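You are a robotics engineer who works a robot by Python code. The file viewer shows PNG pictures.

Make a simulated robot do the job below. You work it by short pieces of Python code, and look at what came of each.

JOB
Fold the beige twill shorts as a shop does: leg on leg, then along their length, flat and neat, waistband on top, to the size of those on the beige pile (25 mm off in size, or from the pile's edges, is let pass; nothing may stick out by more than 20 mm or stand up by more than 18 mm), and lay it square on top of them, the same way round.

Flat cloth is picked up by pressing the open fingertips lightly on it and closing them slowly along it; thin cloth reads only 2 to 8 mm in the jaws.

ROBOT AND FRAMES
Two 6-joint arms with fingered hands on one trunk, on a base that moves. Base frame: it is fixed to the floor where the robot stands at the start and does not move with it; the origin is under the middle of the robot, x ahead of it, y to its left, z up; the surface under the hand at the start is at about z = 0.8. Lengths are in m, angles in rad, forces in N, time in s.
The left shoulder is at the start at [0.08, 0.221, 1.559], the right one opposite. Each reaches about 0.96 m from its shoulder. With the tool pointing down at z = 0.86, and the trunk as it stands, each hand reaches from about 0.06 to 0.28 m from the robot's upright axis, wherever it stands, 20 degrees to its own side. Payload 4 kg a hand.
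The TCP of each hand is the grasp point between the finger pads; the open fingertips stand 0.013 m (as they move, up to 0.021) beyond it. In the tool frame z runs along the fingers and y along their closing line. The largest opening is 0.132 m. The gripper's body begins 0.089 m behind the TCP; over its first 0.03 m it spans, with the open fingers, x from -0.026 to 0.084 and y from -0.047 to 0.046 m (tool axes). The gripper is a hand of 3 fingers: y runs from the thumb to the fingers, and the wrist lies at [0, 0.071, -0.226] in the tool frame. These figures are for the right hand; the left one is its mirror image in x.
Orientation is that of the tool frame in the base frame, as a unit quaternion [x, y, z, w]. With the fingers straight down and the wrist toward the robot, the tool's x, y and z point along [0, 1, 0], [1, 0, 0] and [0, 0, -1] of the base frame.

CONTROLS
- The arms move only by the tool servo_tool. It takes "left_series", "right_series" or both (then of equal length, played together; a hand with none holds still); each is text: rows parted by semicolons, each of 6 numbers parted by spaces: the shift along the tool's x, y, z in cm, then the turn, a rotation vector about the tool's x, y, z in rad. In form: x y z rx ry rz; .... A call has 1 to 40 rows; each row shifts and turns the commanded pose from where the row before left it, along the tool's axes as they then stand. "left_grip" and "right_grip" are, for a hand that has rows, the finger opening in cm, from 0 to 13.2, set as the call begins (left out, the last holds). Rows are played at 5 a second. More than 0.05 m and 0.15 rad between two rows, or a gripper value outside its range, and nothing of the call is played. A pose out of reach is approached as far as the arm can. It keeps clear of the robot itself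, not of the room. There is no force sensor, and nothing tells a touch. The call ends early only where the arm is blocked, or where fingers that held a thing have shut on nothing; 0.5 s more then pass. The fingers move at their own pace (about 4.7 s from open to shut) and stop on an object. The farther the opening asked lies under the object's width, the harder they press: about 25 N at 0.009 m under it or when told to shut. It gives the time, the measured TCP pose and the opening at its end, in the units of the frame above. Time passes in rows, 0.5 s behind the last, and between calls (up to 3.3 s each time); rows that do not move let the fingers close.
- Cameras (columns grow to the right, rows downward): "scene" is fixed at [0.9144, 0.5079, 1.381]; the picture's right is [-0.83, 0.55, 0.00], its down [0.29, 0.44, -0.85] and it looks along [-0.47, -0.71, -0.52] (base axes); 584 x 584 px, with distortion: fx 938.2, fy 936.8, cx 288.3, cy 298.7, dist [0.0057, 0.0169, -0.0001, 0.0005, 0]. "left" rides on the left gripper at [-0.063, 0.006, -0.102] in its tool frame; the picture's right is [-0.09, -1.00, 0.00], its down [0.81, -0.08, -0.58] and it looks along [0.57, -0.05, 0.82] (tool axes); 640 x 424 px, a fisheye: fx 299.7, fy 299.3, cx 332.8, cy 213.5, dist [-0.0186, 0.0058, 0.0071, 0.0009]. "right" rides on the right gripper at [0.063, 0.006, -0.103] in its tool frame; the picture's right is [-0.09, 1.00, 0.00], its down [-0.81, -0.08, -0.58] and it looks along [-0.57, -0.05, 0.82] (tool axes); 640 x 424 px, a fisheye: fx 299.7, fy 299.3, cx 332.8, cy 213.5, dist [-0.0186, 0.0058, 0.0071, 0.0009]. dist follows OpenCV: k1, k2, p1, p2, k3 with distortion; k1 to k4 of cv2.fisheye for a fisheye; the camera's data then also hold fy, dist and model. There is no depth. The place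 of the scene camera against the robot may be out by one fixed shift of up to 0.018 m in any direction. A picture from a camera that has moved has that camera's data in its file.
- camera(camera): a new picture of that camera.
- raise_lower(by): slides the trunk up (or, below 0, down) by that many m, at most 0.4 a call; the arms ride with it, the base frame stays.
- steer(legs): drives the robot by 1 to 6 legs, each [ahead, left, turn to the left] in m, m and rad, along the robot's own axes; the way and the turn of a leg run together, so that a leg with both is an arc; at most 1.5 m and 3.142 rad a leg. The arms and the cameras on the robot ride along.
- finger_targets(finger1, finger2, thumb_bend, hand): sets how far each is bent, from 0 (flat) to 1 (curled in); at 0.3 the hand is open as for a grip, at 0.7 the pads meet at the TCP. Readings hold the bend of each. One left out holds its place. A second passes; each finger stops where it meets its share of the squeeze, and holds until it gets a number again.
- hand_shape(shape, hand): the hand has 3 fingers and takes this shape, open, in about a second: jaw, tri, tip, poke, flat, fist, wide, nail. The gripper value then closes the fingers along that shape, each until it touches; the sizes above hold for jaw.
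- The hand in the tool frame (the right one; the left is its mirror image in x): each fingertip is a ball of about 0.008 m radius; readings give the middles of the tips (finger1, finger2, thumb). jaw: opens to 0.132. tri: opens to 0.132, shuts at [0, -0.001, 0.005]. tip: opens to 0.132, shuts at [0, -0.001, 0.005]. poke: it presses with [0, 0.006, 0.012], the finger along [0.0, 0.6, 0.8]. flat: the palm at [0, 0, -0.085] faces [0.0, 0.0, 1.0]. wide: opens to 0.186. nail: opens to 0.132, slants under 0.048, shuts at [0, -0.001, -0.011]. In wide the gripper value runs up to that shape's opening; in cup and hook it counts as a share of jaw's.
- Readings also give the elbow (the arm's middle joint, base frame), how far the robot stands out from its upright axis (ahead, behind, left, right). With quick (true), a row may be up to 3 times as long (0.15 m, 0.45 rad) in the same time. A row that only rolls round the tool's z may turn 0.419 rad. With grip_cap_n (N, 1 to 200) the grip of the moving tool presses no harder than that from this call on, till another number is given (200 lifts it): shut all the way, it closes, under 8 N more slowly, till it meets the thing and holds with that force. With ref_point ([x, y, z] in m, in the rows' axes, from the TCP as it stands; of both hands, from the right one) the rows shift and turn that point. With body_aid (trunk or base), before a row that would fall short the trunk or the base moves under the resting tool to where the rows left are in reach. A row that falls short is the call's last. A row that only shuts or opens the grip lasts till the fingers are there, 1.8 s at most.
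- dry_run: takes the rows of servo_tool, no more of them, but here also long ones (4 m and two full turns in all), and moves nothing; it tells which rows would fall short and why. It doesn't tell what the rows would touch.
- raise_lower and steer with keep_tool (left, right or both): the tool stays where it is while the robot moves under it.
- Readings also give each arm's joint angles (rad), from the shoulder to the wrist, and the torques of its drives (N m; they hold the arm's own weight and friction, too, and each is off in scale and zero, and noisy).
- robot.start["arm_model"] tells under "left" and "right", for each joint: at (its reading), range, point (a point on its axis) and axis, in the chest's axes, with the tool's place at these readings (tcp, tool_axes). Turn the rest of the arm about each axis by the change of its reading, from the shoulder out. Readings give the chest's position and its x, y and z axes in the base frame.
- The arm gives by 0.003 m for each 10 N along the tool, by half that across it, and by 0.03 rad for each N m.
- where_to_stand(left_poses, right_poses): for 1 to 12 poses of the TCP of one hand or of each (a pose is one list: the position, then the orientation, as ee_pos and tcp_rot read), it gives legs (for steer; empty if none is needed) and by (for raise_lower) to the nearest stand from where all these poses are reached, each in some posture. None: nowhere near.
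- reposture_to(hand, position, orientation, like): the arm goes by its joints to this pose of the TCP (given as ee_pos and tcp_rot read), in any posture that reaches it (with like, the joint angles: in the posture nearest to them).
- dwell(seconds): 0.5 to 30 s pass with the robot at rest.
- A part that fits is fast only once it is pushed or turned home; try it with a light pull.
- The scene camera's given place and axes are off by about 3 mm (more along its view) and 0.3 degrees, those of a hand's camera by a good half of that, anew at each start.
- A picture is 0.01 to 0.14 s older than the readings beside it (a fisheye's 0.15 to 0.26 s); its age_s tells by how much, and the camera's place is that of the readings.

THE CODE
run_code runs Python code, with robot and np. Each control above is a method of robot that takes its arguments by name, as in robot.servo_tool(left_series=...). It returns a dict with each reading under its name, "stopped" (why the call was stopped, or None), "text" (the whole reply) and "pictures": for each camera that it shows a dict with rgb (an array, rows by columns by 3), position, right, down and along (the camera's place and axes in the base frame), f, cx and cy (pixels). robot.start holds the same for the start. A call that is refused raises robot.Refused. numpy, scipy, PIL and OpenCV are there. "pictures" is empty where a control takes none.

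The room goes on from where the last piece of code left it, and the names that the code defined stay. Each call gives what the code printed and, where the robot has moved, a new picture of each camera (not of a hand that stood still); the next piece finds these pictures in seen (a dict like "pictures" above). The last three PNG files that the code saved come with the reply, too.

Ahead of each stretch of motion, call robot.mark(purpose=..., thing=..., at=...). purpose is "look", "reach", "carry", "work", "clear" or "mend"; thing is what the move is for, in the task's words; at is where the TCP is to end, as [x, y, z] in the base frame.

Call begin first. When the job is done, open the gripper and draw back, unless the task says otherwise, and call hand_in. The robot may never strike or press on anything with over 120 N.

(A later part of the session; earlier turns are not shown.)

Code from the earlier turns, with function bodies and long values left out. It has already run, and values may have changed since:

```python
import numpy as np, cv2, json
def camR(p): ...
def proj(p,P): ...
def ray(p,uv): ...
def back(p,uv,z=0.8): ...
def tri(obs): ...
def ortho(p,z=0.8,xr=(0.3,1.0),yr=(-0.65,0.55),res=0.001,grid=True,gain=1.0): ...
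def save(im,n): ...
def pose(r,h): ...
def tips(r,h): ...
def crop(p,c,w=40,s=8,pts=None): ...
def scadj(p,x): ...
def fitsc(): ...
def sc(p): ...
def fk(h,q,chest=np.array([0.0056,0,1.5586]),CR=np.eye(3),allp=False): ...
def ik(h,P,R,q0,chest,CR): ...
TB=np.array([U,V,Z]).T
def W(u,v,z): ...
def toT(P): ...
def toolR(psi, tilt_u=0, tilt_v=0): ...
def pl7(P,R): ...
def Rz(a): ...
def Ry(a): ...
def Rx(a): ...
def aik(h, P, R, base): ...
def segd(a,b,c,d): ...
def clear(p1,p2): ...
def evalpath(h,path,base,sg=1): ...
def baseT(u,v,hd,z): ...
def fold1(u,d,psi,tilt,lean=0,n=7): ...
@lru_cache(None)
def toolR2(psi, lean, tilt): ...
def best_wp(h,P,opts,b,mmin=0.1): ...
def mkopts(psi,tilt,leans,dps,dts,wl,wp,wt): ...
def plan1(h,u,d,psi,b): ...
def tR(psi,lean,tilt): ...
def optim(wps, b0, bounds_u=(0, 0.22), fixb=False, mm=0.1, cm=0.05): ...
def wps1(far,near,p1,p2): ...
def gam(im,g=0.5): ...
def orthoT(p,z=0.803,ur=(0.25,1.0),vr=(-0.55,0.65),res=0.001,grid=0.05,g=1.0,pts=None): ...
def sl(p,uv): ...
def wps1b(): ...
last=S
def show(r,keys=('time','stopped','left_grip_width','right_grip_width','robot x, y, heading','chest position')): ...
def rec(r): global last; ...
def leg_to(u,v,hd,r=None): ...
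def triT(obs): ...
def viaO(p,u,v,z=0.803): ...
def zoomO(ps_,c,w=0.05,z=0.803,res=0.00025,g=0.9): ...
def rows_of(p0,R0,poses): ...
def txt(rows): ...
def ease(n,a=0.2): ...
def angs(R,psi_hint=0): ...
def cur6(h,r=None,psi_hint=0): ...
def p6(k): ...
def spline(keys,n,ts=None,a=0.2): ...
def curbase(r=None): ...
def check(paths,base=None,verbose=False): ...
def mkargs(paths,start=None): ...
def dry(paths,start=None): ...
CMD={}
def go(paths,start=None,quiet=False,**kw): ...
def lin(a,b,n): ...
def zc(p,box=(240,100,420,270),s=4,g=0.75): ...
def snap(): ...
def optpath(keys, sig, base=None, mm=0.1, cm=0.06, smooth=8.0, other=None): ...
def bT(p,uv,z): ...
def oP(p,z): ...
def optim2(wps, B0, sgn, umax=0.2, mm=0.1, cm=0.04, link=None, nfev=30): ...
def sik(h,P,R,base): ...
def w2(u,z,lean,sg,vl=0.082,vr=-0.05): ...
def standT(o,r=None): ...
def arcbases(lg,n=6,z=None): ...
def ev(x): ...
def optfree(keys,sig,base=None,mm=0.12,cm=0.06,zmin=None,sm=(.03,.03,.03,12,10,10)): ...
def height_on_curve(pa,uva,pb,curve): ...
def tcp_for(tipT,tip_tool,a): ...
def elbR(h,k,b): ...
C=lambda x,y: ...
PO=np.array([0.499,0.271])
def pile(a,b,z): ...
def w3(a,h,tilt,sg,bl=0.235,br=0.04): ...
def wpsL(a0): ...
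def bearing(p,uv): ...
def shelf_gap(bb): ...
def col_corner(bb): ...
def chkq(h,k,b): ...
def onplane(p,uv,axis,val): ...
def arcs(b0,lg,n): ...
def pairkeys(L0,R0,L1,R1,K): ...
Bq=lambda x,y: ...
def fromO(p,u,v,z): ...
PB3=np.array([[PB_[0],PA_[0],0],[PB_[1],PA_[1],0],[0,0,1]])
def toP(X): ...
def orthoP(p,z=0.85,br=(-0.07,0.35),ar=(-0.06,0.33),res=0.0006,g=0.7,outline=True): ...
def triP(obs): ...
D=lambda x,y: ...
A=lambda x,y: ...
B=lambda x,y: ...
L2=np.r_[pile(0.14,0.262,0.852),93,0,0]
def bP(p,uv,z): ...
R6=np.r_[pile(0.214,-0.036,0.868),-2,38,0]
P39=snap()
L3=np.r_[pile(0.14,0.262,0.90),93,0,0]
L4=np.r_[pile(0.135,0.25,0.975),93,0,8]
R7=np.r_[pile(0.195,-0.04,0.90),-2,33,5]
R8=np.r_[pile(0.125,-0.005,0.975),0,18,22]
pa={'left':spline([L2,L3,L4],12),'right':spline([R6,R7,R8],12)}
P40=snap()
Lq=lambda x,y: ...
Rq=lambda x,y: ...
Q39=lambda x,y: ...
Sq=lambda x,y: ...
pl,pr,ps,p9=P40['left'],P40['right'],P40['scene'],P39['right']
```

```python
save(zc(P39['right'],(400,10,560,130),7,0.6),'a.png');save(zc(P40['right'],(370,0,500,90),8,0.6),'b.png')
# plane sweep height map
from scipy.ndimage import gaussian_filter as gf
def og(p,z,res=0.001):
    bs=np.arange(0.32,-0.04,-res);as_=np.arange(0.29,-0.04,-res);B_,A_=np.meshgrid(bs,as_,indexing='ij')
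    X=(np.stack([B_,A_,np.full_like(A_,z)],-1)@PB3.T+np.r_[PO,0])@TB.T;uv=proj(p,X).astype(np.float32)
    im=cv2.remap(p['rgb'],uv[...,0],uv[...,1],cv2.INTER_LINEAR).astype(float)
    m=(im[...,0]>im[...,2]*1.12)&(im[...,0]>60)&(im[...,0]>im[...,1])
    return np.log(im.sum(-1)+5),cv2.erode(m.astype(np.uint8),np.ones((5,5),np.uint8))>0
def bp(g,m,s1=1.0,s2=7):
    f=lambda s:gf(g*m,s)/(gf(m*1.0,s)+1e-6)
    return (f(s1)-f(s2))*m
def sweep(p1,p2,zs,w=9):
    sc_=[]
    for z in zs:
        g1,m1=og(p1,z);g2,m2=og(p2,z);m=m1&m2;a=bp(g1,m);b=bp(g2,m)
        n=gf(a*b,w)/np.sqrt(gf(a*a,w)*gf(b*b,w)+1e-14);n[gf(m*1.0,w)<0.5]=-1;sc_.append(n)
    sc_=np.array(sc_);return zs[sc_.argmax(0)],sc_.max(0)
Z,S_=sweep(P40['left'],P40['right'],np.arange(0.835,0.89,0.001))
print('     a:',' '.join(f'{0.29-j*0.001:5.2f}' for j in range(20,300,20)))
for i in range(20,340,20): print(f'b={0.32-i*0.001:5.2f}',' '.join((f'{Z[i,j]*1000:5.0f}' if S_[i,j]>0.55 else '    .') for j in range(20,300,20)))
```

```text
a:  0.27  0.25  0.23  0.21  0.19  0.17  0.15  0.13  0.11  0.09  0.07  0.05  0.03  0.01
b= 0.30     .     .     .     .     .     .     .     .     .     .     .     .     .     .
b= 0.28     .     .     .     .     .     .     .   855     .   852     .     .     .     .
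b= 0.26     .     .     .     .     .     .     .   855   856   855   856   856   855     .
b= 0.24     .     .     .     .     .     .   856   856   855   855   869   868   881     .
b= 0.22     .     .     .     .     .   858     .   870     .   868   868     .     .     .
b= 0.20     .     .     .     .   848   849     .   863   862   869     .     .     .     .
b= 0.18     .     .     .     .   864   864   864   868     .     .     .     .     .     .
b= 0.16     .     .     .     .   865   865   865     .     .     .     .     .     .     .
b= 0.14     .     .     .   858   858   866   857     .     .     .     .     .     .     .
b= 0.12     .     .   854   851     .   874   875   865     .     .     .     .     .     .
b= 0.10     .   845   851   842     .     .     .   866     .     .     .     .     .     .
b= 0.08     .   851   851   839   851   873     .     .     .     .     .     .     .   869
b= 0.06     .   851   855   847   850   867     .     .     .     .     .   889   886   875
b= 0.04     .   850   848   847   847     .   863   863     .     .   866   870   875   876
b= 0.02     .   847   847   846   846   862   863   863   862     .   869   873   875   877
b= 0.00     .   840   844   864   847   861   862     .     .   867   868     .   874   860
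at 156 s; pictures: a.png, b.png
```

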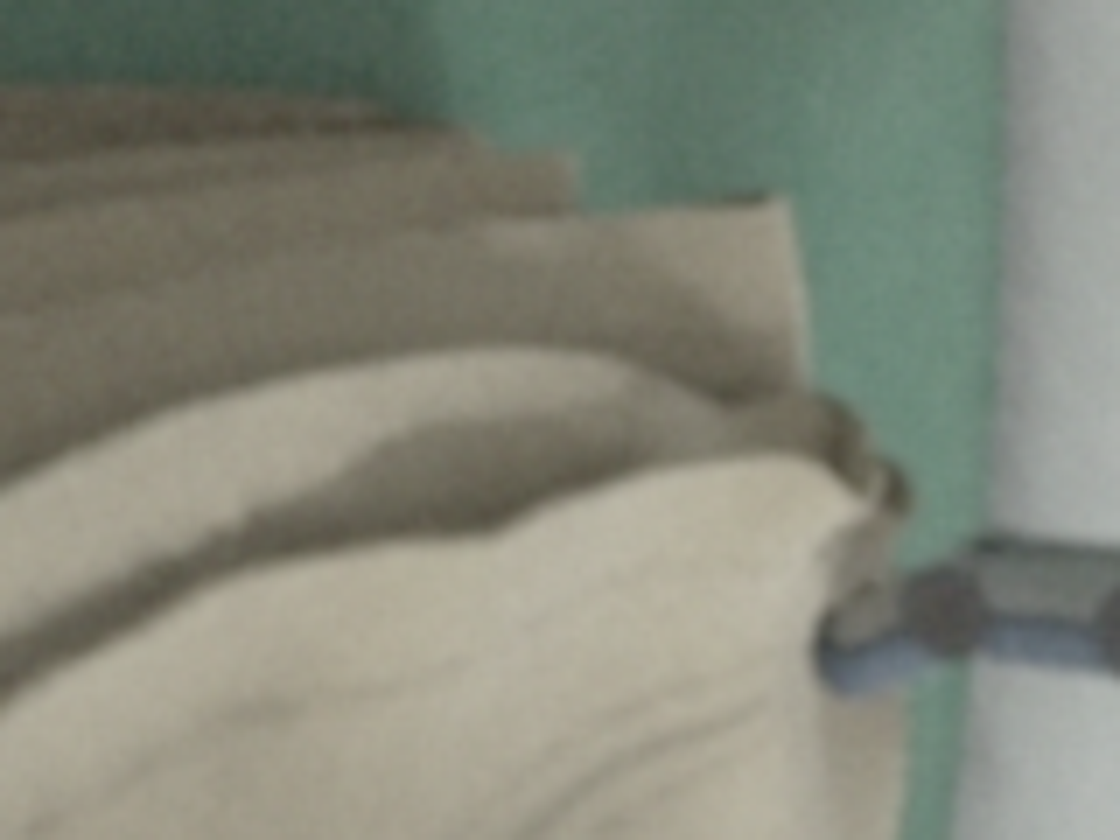

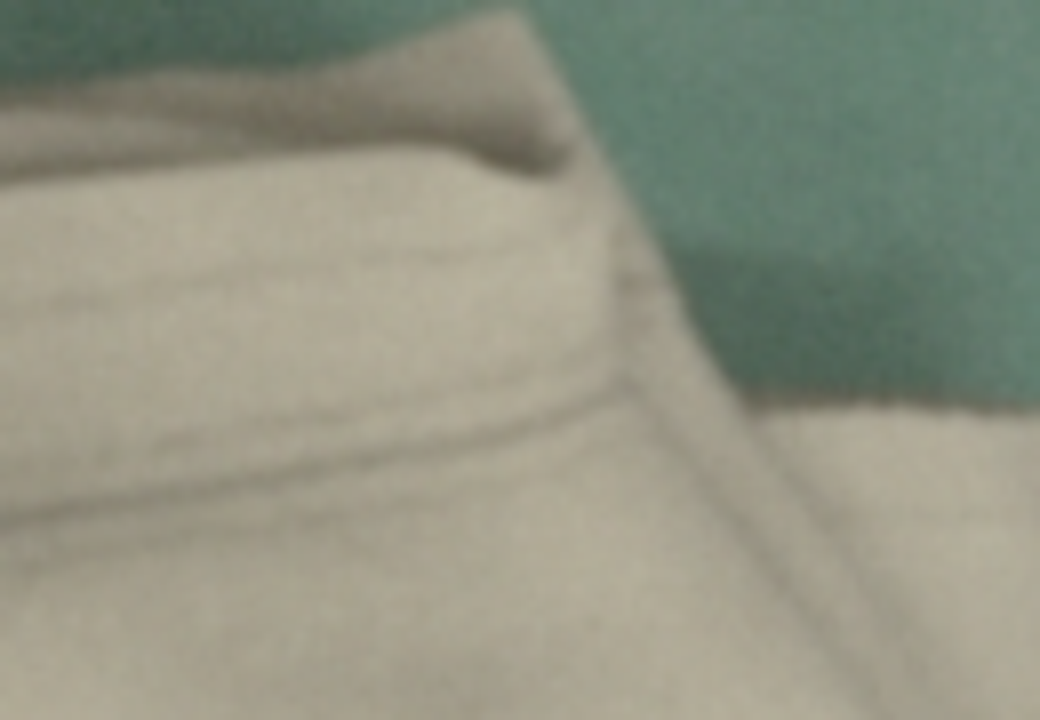

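```python
def curve3(p1,c1,p2,c2,zs=np.arange(0.82,0.90,0.0005)):
    c2=np.array(c2,float);c2=np.concatenate([np.linspace(c2[i],c2[i+1],30) for i in range(len(c2)-1)])
    for q in c1:
        X=np.array([bT(p1,q,z) for z in zs]);uv=proj(p2,X@TB.T);d=np.linalg.norm(uv[:,None]-c2[None],axis=2).min(1);i=d.argmin()
        print(toP(X[i]).round(4),round(d[i],2))
f9=lambda L:[(400+(x-3)/7,10+(y-3)/7) for x,y in L];f0=lambda L:[(370+(x-3.5)/8,(y-3.5)/8) for x,y in L]
top40=[Rq(*q) for q in [(63,160),(150,135),(250,105),(350,82)]]+f0([(0,188),(200,168),(330,150),(420,145),(470,153),(510,175),(550,177),(575,160)])
print('top layer');curve3(p9,[Q39(300,258),Q39(370,245)]+f9([(0,715),(120,640),(240,572),(400,538),(500,530),(600,487),(700,460),(790,455),(830,470),(865,510)]),pr,top40)
in40=[Rq(*q) for q in [(58,100),(150,80),(250,62),(350,45)]]+f0([(0,105),(100,112),(250,140)])
print('inner top');curve3(p9,[Q39(300,180),Q39(370,170)]+f9([(0,495),(150,420),(300,372),(500,345),(620,360)]),pr,in40)
lo40=f0([(0,95),(170,68),(300,68),(400,38),(515,8)])
print('low tube');curve3(p9,f9([(300,250),(480,228),(600,215),(700,207),(785,200)]),pr,lo40)
print('pile corner',[bP(p9,f9([(578,155)])[0],z) for z in (0.825,0.83,0.835,0.84)])
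```

```text
top layer
[-0.0136  0.2336  0.858 ] 0.24
[0.0022 0.2324 0.864 ] 0.3
[0.0146 0.2337 0.8625] 0.37
[0.0285 0.2356 0.8625] 0.56
[0.0437 0.2375 0.863 ] 0.4
[0.0618 0.2373 0.867 ] 0.24
[0.0714 0.2369 0.8715] 0.33
[0.0912 0.2376 0.872 ] 0.38
[0.1102 0.2379 0.8745] 0.3
[0.1247 0.2372 0.879 ] 0.26
[0.1264 0.2361 0.883 ] 0.26
[0.1219 0.2337 0.8885] 0.09
inner top
[-0.0114  0.2509  0.8595] 0.36
[0.0053 0.2494 0.8635] 0.05
[0.0149 0.2495 0.864 ] 0.2
[0.0361 0.2507 0.861 ] 0.31
[0.057  0.2514 0.861 ] 0.19
[0.0849 0.2508 0.865 ] 0.21
[0.1084 0.247  0.8665] 0.16
low tube
[0.1026 0.2558 0.833 ] 10.39
[0.1079 0.2591 0.8515] 0.37
[0.131  0.2594 0.8545] 0.08
[0.1469 0.2601 0.86  ] 0.24
[0.1594 0.2612 0.866 ] 0.26
pile corner [array([0.1896, 0.2621, 0.825 ]), array([0.1788, 0.2628, 0.83  ]), array([0.168 , 0.2635, 0.835 ]), array([0.1572, 0.2642, 0.84  ])]
at 156 s; pictures: none, as the robot has not moved
```

```python
def mg(h,p):
    q,m,pt=sik(h,*p6(p),curbase());return q.round(2),round(float(m.min()),2),int(m.argmin()),pt
for b in (0.045,0.083,0.19,0.225):
    for z in (0.853,0.895):
        q=mg('right',np.r_[pile(0.014,b,z),3,0,0]);l=mg('left',np.r_[pile(0.22,0.14,z),93,0,0])
        print(b,z,q[:3],l[:3],round(clear(l[3],q[3]),3))
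print(toT(np.array(last['left_elbow'])),toT(np.array(last['right_elbow'])))
```

```text
0.045 0.853 (array([-0.69, -0.07,  0.  ,  1.39,  0.29, -1.97,  0.44]), 0.04, 5) (array([ 0.22, -0.39,  0.  ,  1.66,  0.73, -1.31,  1.42]), 0.33, 8) 0.111
0.045 0.895 (array([-0.69, -0.1 ,  0.  ,  1.55,  0.3 , -2.09,  0.48]), -0.08, 5) (array([ 0.22, -0.43,  0.  ,  1.82,  0.71, -1.4 ,  1.5 ]), 0.33, 8) 0.111
0.083 0.853 (array([-0.65,  0.03,  0.  ,  1.28,  0.26, -1.97,  0.39]), 0.04, 5) (array([ 0.22, -0.39,  0.  ,  1.66,  0.73, -1.31,  1.42]), 0.33, 8) 0.102
0.083 0.895 (array([-0.65, -0.01,  0.  ,  1.45,  0.28, -2.1 ,  0.43]), -0.09, 5) (array([ 0.22, -0.43,  0.  ,  1.82,  0.71, -1.4 ,  1.5 ]), 0.33, 8) 0.102
0.19 0.853 (array([-0.57,  0.36,  0.  ,  0.84,  0.2 , -1.87,  0.28]), 0.13, 5) (array([ 0.22, -0.39,  0.  ,  1.66,  0.73, -1.31,  1.42]), 0.33, 8) 0.102
0.19 0.895 (array([-0.57,  0.29,  0.  ,  1.07,  0.21, -2.03,  0.32]), -0.03, 5) (array([ 0.22, -0.43,  0.  ,  1.82,  0.71, -1.4 ,  1.5 ]), 0.33, 8) 0.102
0.225 0.853 (array([-0.55,  0.52,  0.  ,  0.58,  0.18, -1.77,  0.25]), -0.0, 7) (array([ 0.22, -0.39,  0.  ,  1.66,  0.73, -1.31,  1.42]), 0.33, 8) 0.113
0.225 0.895 (array([-0.55,  0.41,  0.  ,  0.89,  0.19, -1.98,  0.29]), 0.03, 5) (array([ 0.22, -0.43,  0.  ,  1.82,  0.71, -1.4 ,  1.5 ]), 0.33, 8) 0.113
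[0.40981015 0.5716683  1.198     ] [0.23614616 0.06770518 1.213     ]
at 156 s; pictures: none, as the robot has not moved
```

```python
for psi,lean,tilt in [(3,0,10),(3,0,20),(3,4,12),(3,6,15),(20,0,15),(-15,0,15),(93,0,0),(93,0,15),(93,10,20),(45,0,15)]:
    o=[]
    for b in (0.045,0.12,0.225):
        for z in (0.853,0.895):
            q=mg('right',np.r_[pile(0.014,b,z),psi,lean,tilt]);o.append((q[1],q[2]))
    print(psi,lean,tilt,o)
```

```text
3 0 10 [(0.07, 5), (-0.05, 5), (0.07, 5), (-0.06, 5), (0.05, 7), (0.04, 5)]
3 0 20 [(0.09, 5), (-0.03, 5), (0.09, 5), (-0.04, 5), (0.04, 7), (0.06, 5)]
3 4 12 [(0.14, 5), (0.02, 5), (0.13, 5), (0.0, 5), (0.16, 7), (0.07, 5)]
3 6 15 [(0.18, 5), (0.06, 5), (0.16, 5), (0.04, 5), (0.21, 7), (0.09, 5)]
20 0 15 [(0.07, 5), (-0.05, 5), (0.08, 5), (-0.05, 5), (0.08, 7), (0.05, 5)]
-15 0 15 [(0.13, 5), (0.02, 5), (0.12, 5), (0.01, 5), (0.05, 7), (0.08, 5)]
93 0 0 [(0.21, 5), (0.1, 5), (0.29, 5), (0.18, 5), (0.23, 7), (0.31, 5)]
93 0 15 [(0.43, 5), (0.32, 5), (0.46, 5), (0.35, 5), (0.43, 7), (0.43, 5)]
93 10 20 [(0.4, 8), (0.4, 8), (0.59, 8), (0.51, 5), (0.64, 7), (0.56, 5)]
45 0 15 [(0.13, 5), (-0.0, 5), (0.14, 5), (0.01, 5), (0.16, 7), (0.11, 5)]
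at 156 s; pictures: none, as the robot has not moved
```

```python
aL=[93,0,-8];aR=[-3,7,15]
LH=np.r_[pile(0.208,0.138,0.905),aL];LD=np.r_[pile(0.208,0.138,0.853),aL]
RH=np.r_[pile(0.014,0.043,0.899),aR];RD=np.r_[pile(0.014,0.043,0.856),aR]
pa={'left':spline([CMD['left'],np.r_[pile(0.20,0.15,0.925),93,0,-6],LH,LD],14,ts=[0,0.5,0.66,1]),'right':spline([CMD['right'],np.r_[pile(0.025,0.038,0.92),-3,11,17],RH,RD],14,ts=[0,0.5,0.68,1])}
check(pa);t=robot.dry_run(**mkargs(pa,dict(CMD)))['text'];print(t)
if 'every row is in reach' in t:
    robot.mark(purpose='work',thing='beige twill shorts: pat the waistband and the fold flat',at=W(*RD[:3]).tolist())
    r=go(pa,start=dict(CMD),left_grip=2.5,right_grip=4.5)
    for h in ('left','right'): print(h,[toP(toT(t)).round(4) for t in tips(last,h)])
    P41=snap()
    save(zc(P41['left'],(120,0,620,424),2,0.6),'a.png');save(zc(P41['right'],(150,0,620,424),2,0.6),'b.png')
```

```text
margins {'left': (0.332, 8, 8), 'right': (0.082, 8, 5)} clear 0.12 max dq {'left': np.float64(0.08), 'right': np.float64(0.09)}
every row is in reach
left fingertips at the last pose, as now bent (base frame): [[0.777, 0.272, 0.842], [0.754, 0.279, 0.842], [0.743, 0.202, 0.854]]
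right fingertips at the last pose, as now bent (base frame): [[0.63, 0.086, 0.857], [0.622, 0.064, 0.851], [0.591, 0.091, 0.85]]
left err [-0.0004 -0.0006  0.0014  0.2615 -0.0522 -0.2067]
right err [ 0.0008 -0.0001  0.0013  0.1507  0.2116  0.0129]
{'time': 159.5, 'stopped': None, 'left_grip_width': 0.0238, 'right_grip_width': 0.0449, 'robot x, y, heading': [0.3958, 0.2516, -0.576], 'chest position': [0.3951, 0.2528, 1.5746]}
  left T [0.6249 0.4857 0.8544] y [-0.06  0.99 -0.14] z [-0.   -0.14 -0.99] q [ 0.3  -0.38  0.    1.62  0.86 -1.38  1.32] tq [-1.63, -0.42, -1.62, 3.45, 0.06, -0.11, 0.15]
     tipsT [[0.6363, 0.5055, 0.8464], [0.6125, 0.5029, 0.8472], [0.6264, 0.4629, 0.8536]] bend [0.63, 0.63, 0.63]
  right T [0.542  0.2872 0.8573] y [ 0.99 -0.08  0.11] z [ 0.13  0.26 -0.96] q [-0.52 -0.2   0.    1.53  0.42 -1.81  0.27] tq [2.08, 1.69, -0.3, 2.92, -0.02, -0.16, 0.23]
     tipsT [[0.5738, 0.2972, 0.8589], [0.5725, 0.2748, 0.8523], [0.5122, 0.2909, 0.8503]] bend [0.56, 0.56, 0.56]
left [array([0.15  , 0.2266, 0.8464]), array([0.1261, 0.2253, 0.8472]), array([0.1378, 0.1846, 0.8536])]
right [array([0.0761, 0.022 , 0.8589]), array([ 0.0736, -0.0003,  0.8523]), array([0.0143, 0.0191, 0.8503])]
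at 160 s; pictures: scene, right, left, a.png, b.png
```

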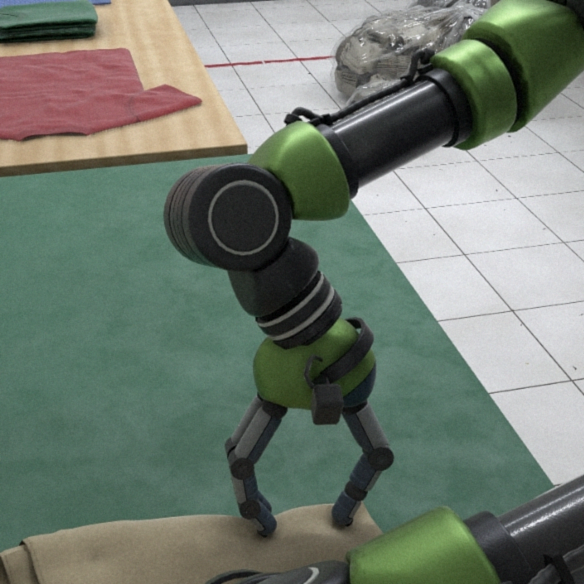

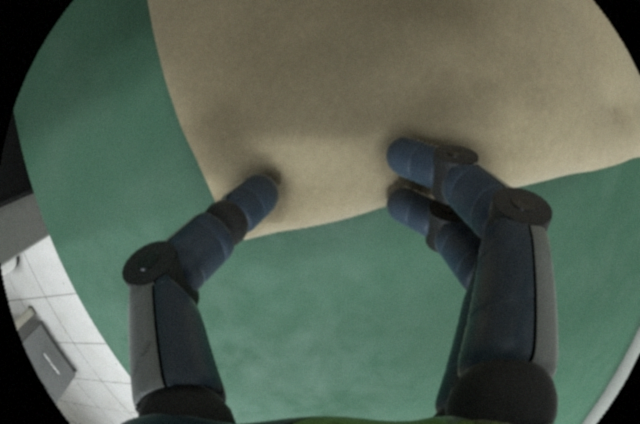

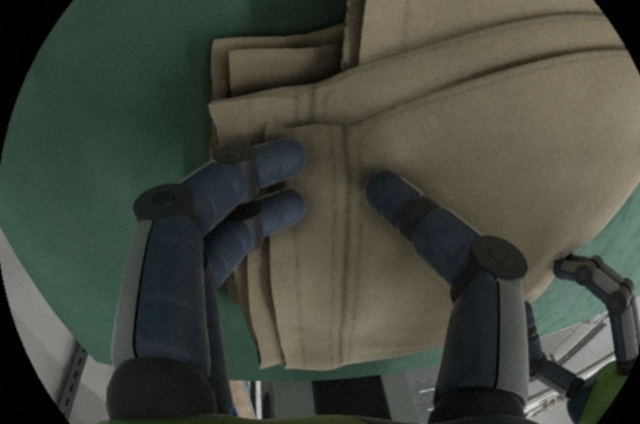

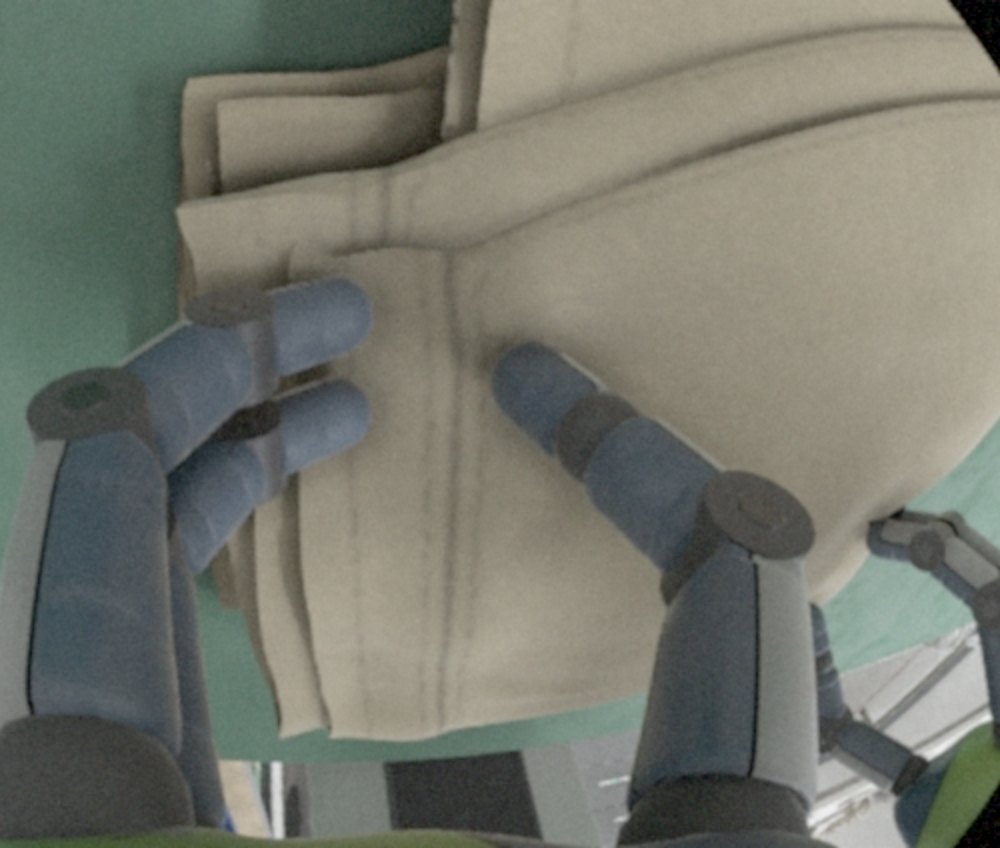

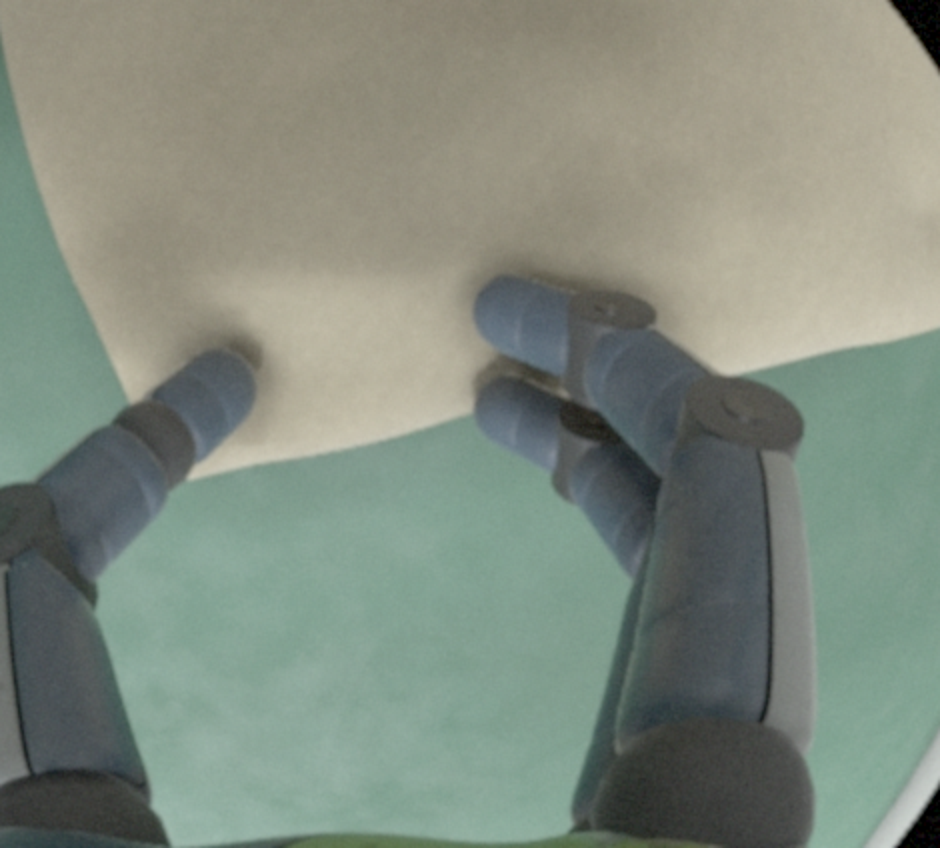

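```python
aR=[2,7,15]
def K(b,z,a=0.016): return np.r_[pile(a,b,z),aR]
def hop(p0,b1,n=9):
    b0=toP(p0[:3])[0];u=p0.copy();u[2]=0.886
    return np.r_[spline([p0,u,K((b0+b1)/2,0.899),K(b1,0.886),K(b1,0.853)],n,ts=[0,0.3,0.5,0.7,1],a=0.12),[K(b1,0.853)]]
pr_=hop(CMD['right'],0.078);pr_=np.r_[pr_,hop(pr_[-1],0.175,10)];pr_=np.r_[pr_,hop(pr_[-1],0.218)]
LD2=np.r_[pile(0.208,0.138,0.848),aL]
pl_=np.r_[lin(LD,LD2,3),[LD2]*(len(pr_)-3)]
pa={'left':pl_,'right':pr_};print(len(pr_))
check(pa);t=robot.dry_run(**mkargs(pa,dict(CMD)))['text'];print(t)
if 'every row is in reach' in t:
    robot.mark(purpose='work',thing='beige twill shorts: pat the waistband and the fold flat',at=W(*pr_[-1][:3]).tolist())
    r=go(pa,start=dict(CMD))
    for h in ('left','right'): print(h,[toP(toT(t)).round(4) for t in tips(last,h)])
    P42=snap()
    save(zc(P42['left'],(120,0,640,424),2,0.6),'a.png');save(zc(P42['right'],(0,0,620,424),2,0.6),'b.png')
```

```text
31
margins {'left': (0.332, 0, 8), 'right': (0.044, 14, 5)} clear 0.116 max dq {'left': np.float64(0.01), 'right': np.float64(0.12)}
every row is in reach
left fingertips at the last pose, as now bent (base frame): [[0.771, 0.255, 0.84], [0.748, 0.261, 0.84], [0.748, 0.218, 0.847]]
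right fingertips at the last pose, as now bent (base frame): [[0.81, 0.035, 0.856], [0.802, 0.013, 0.85], [0.748, 0.045, 0.846]]
left err [ 0.     -0.0007  0.0014  0.3665  0.0677 -0.1846]
right err [ 0.0012 -0.0001  0.0019  0.0187 -0.114  -0.0451]
{'time': 166.4, 'stopped': None, 'left_grip_width': 0.0257, 'right_grip_width': 0.0446, 'robot x, y, heading': [0.3958, 0.2516, -0.576], 'chest position': [0.3962, 0.2527, 1.5746]}
  left T [0.6254 0.4856 0.8494] y [-0.06  0.99 -0.14] z [ 0.   -0.14 -0.99] q [ 0.3  -0.37  0.    1.61  0.86 -1.37  1.31] tq [-1.18, -0.25, -1.82, 3.1, -0.12, -0.15, 0.21]
     tipsT [[0.6367, 0.5055, 0.8414], [0.6121, 0.5035, 0.8421], [0.6269, 0.4628, 0.8486]] bend [0.63, 0.63, 0.62]
  right T [0.717  0.2989 0.8549] y [0.99 0.   0.12] z [ 0.12  0.26 -0.96] q [-0.45  0.3   0.    0.94  0.32 -1.77  0.09] tq [1.61, 10.16, -0.7, 3.22, -0.21, 0.16, 0.24]
     tipsT [[0.7468, 0.3112, 0.8573], [0.7481, 0.2887, 0.8503], [0.6872, 0.3, 0.8474]] bend [0.56, 0.56, 0.57]
left [array([0.1504, 0.2266, 0.8414]), array([0.1257, 0.2259, 0.8421]), array([0.1383, 0.1845, 0.8486])]
right [array([0.2496, 0.0265, 0.8573]), array([0.2496, 0.0039, 0.8503]), array([0.1895, 0.0186, 0.8474])]
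at 166 s; pictures: scene, right, left, a.png, b.png
```

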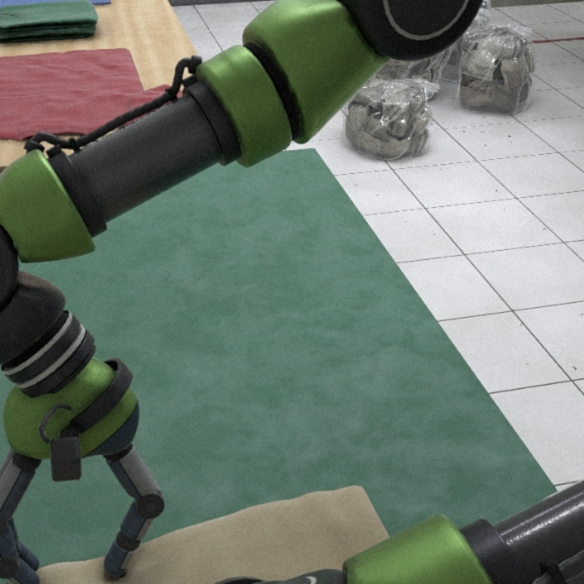

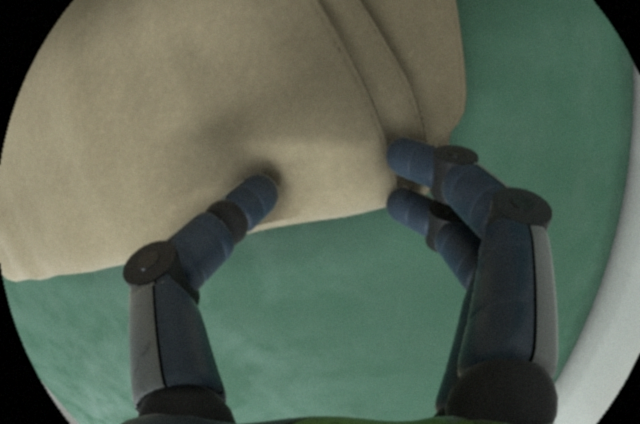

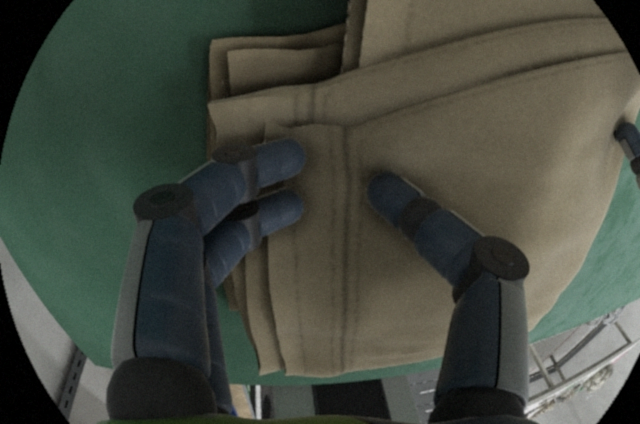

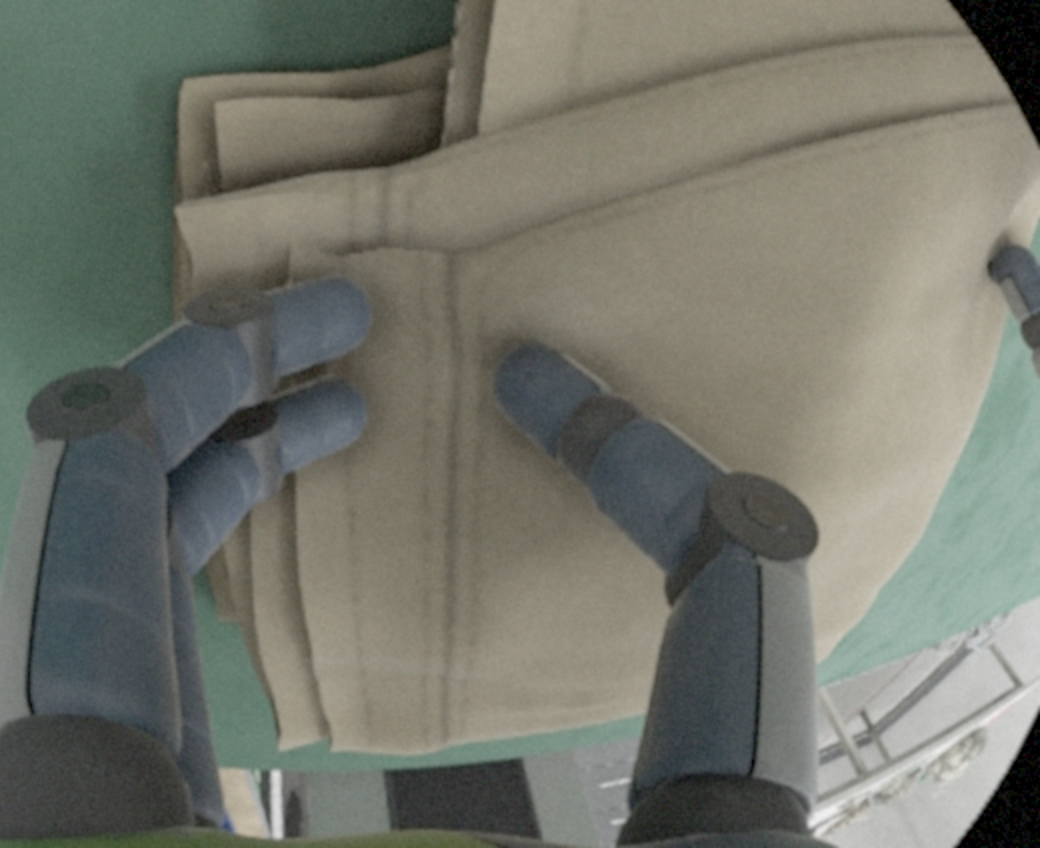

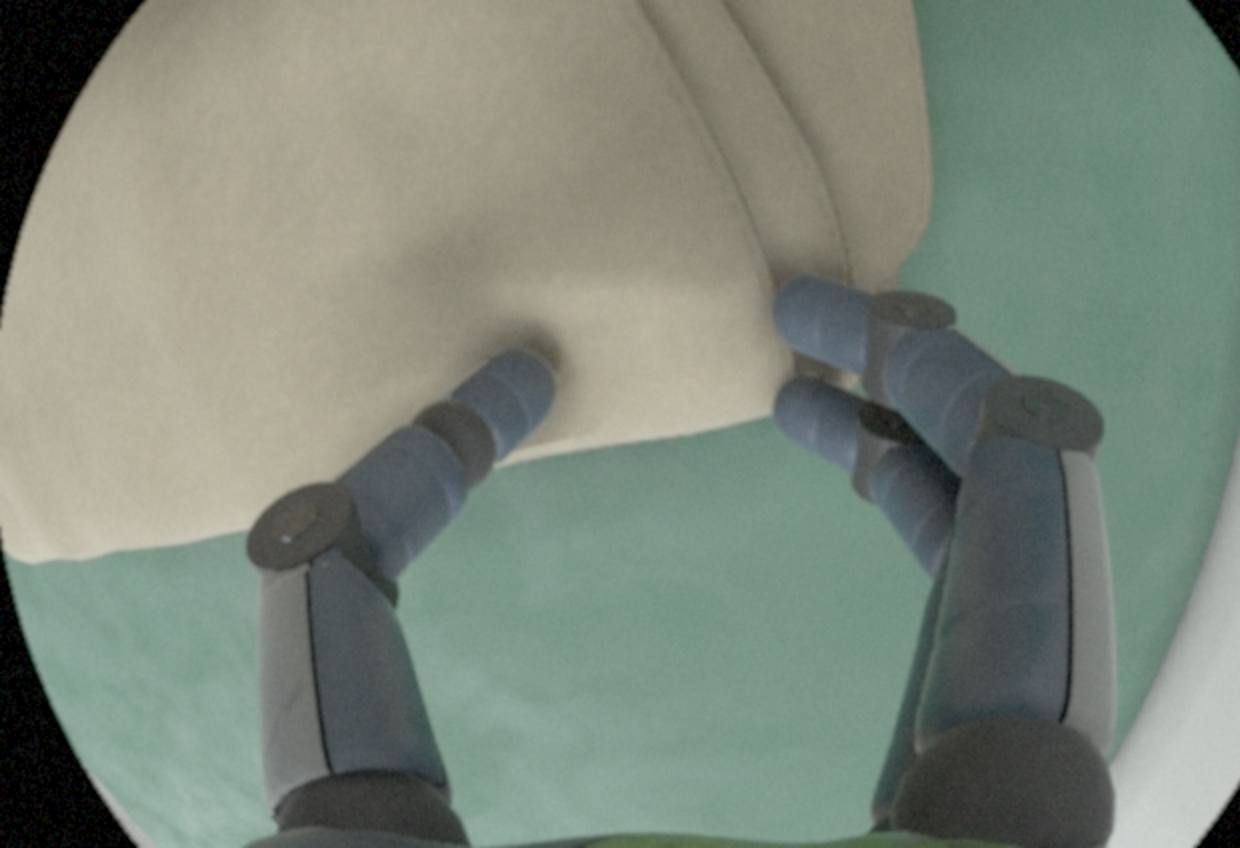

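```python
L5=np.r_[pile(0.208,0.138,0.89),aL];L6=np.r_[pile(0.285,0.17,0.945),93,0,-6]
Ra=K(0.218,0.89);Rb=np.r_[pile(0.03,0.15,0.95),2,14,25]
pa={'left':spline([CMD['left'],L5,L6],10,ts=[0,0.38,1]),'right':spline([CMD['right'],Ra,Rb],10,ts=[0,0.38,1])}
check(pa);t=robot.dry_run(**mkargs(pa,dict(CMD)))['text'];print(t)
if 'every row is in reach' in t:
    robot.mark(purpose='clear',thing='beige twill shorts: lift the hands off',at=W(*Rb[:3]).tolist())
    r=go(pa,start=dict(CMD))
    P43=snap()
    save(orthoP(P43['left'],z=0.858),'a.png');save(orthoP(P43['right'],z=0.858),'b.png')
```

```text
margins {'left': (0.235, 9, 5), 'right': (0.041, 6, 5)} clear 0.128 max dq {'left': np.float64(0.08), 'right': np.float64(0.12)}
every row is in reach
left fingertips at the last pose, as now bent (base frame): [[0.824, 0.32, 0.937], [0.801, 0.327, 0.937], [0.801, 0.283, 0.943]]
right fingertips at the last pose, as now bent (base frame): [[0.747, 0.067, 0.958], [0.74, 0.046, 0.948], [0.689, 0.08, 0.94]]
left err [-0.0004 -0.0001 -0.0007  0.3977 -0.1697 -0.4753]
right err [ 0.0006  0.0006  0.0008  0.3954  0.0613 -0.1612]
{'time': 168.9, 'stopped': None, 'left_grip_width': 0.0251, 'right_grip_width': 0.0439, 'robot x, y, heading': [0.3958, 0.2516, -0.576], 'chest position': [0.3965, 0.2527, 1.5746]}
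  left T [0.6527 0.5648 0.9443] y [-0.06  0.99 -0.11] z [-0.   -0.11 -0.99] q [ 0.58 -0.34  0.    1.88  0.78 -1.77  1.35] tq [-1.06, 2.12, -1.54, 4.4, 0.5, -0.41, 0.28]
     tipsT [[0.664, 0.5849, 0.9369], [0.6385, 0.5837, 0.9367], [0.6535, 0.5436, 0.9432]] bend [0.63, 0.62, 0.62]
  right T [0.6478 0.3098 0.9508] y [ 0.97 -0.06  0.24] z [ 0.24  0.41 -0.88] q [-0.43 -0.06  0.    1.66  0.49 -1.95  0.17] tq [1.29, 5.75, -0.08, 4.65, 0.4, 0.07, -0.01]
     tipsT [[0.6773, 0.3202, 0.9588], [0.6789, 0.2991, 0.9482], [0.6178, 0.3134, 0.9387]] bend [0.56, 0.57, 0.57]
at 169 s; pictures: scene, right, left, a.png, b.png
```

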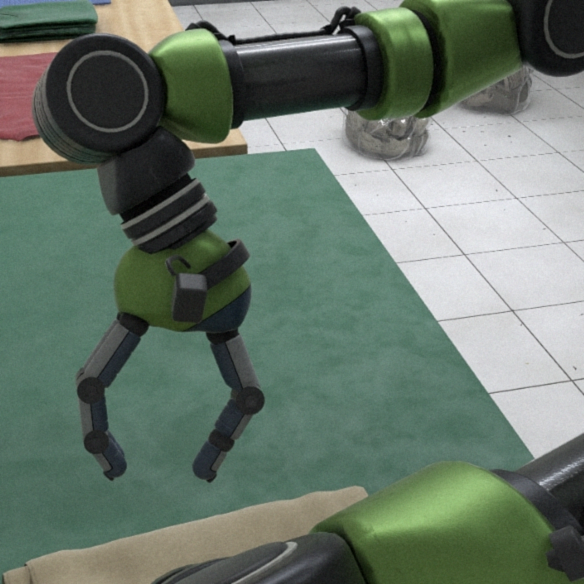

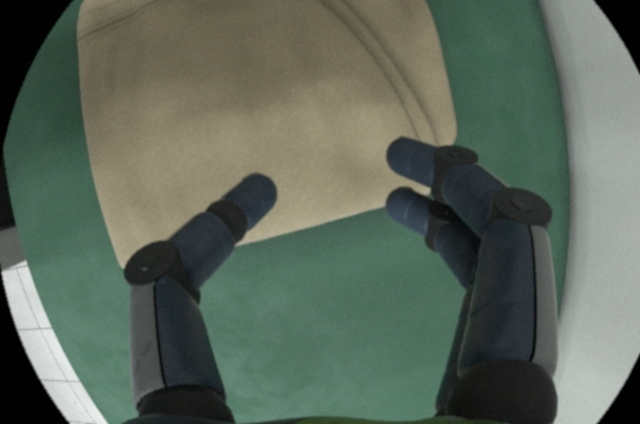

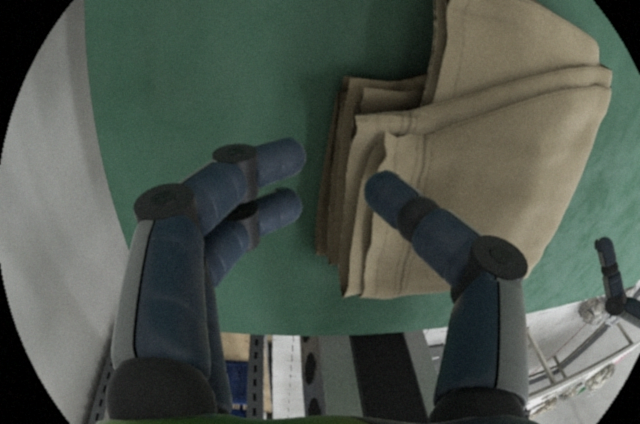

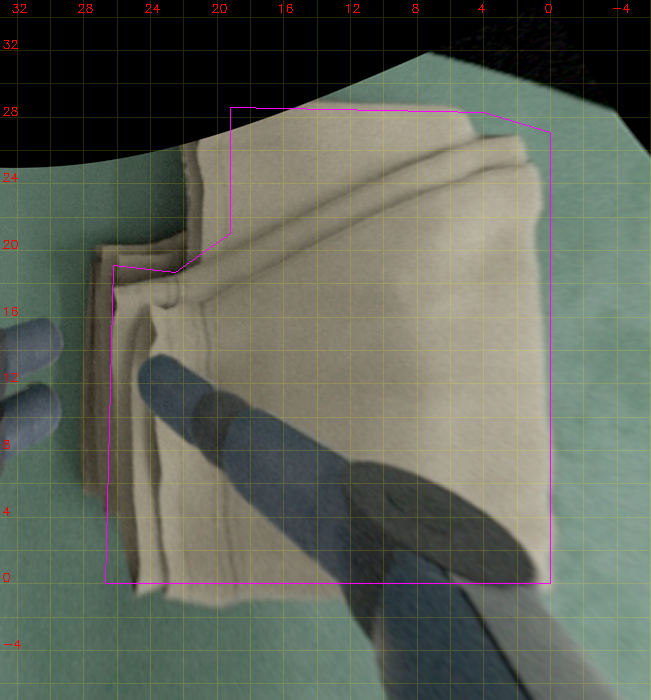

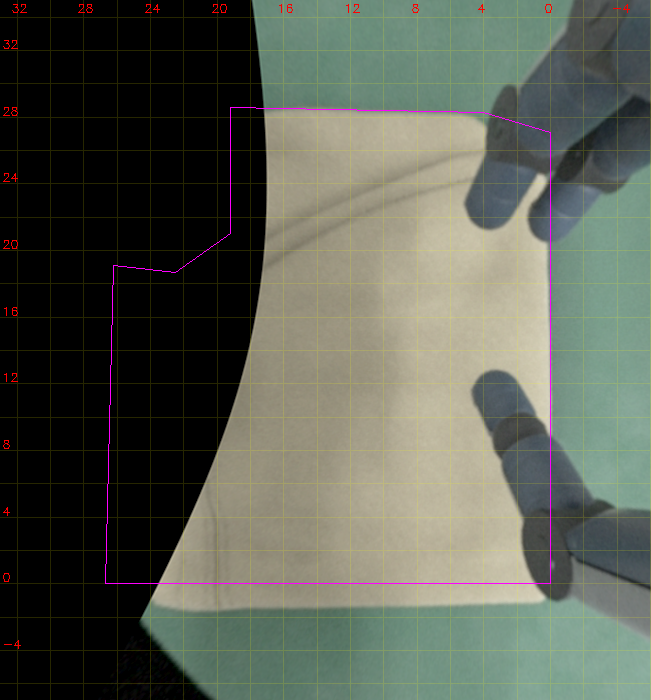

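```python
Rc=np.r_[pile(0.085,-0.06,0.975),2,27,28]
pa={'right':spline([CMD['right'],Rc],12)}
check(pa);t=robot.dry_run(**mkargs(pa,dict(CMD)))['text'];print(t)
if 'every row is in reach' in t:
    robot.mark(purpose='clear',thing='beige twill shorts: draw the right hand back',at=W(*Rc[:3]).tolist())
    r=go(pa,start=dict(CMD),right_grip=10)
    P44=snap()
    save(zc(P44['left'],(300,0,630,320),3,0.65),'a.png');save(zc(P44['right'],(230,0,570,340),3,0.65),'b.png');save(orthoP(P44['right'],z=0.856),'c.png')
```

```text
margins {'right': (0.069, 0, 5)} clear 0.165 max dq {'right': np.float64(0.12)}
every row is in reach
right fingertips at the last pose, as now bent (base frame): [[0.559, 0.178, 0.989], [0.553, 0.157, 0.978], [0.508, 0.197, 0.958]]
right err [-0.0002 -0.0005 -0.0001  0.3791  0.1418 -0.0193]
{'time': 171.7, 'stopped': None, 'left_grip_width': 0.0251, 'right_grip_width': 0.0997, 'robot x, y, heading': [0.3958, 0.2516, -0.576], 'chest position': [0.3954, 0.2524, 1.5746]}
  left T [0.652  0.5642 0.9444] y [-0.06  0.99 -0.11] z [-0.   -0.11 -0.99] q [ 0.58 -0.34  0.    1.88  0.78 -1.77  1.35] tq [-1.32, 1.51, -1.47, 5.76, 0.46, -0.41, 0.34]
     tipsT [[0.6633, 0.5843, 0.937], [0.6378, 0.5831, 0.9367], [0.6528, 0.543, 0.9433]] bend [0.63, 0.62, 0.62]
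  right T [0.4342 0.3521 0.9749] y [ 0.89 -0.18  0.42] z [ 0.46  0.42 -0.79] q [-1.13 -0.67  0.    2.13  0.48 -1.27  0.72] tq [1.93, -4.35, -0.29, 4.48, 0.26, 0.6, 0.02]
     tipsT [[0.4877, 0.3549, 1.0009], [0.4877, 0.3337, 0.9903], [0.3833, 0.3645, 0.9471]] bend [0.4, 0.4, 0.4]
at 172 s; pictures: scene, right, a.png, b.png, c.png
```

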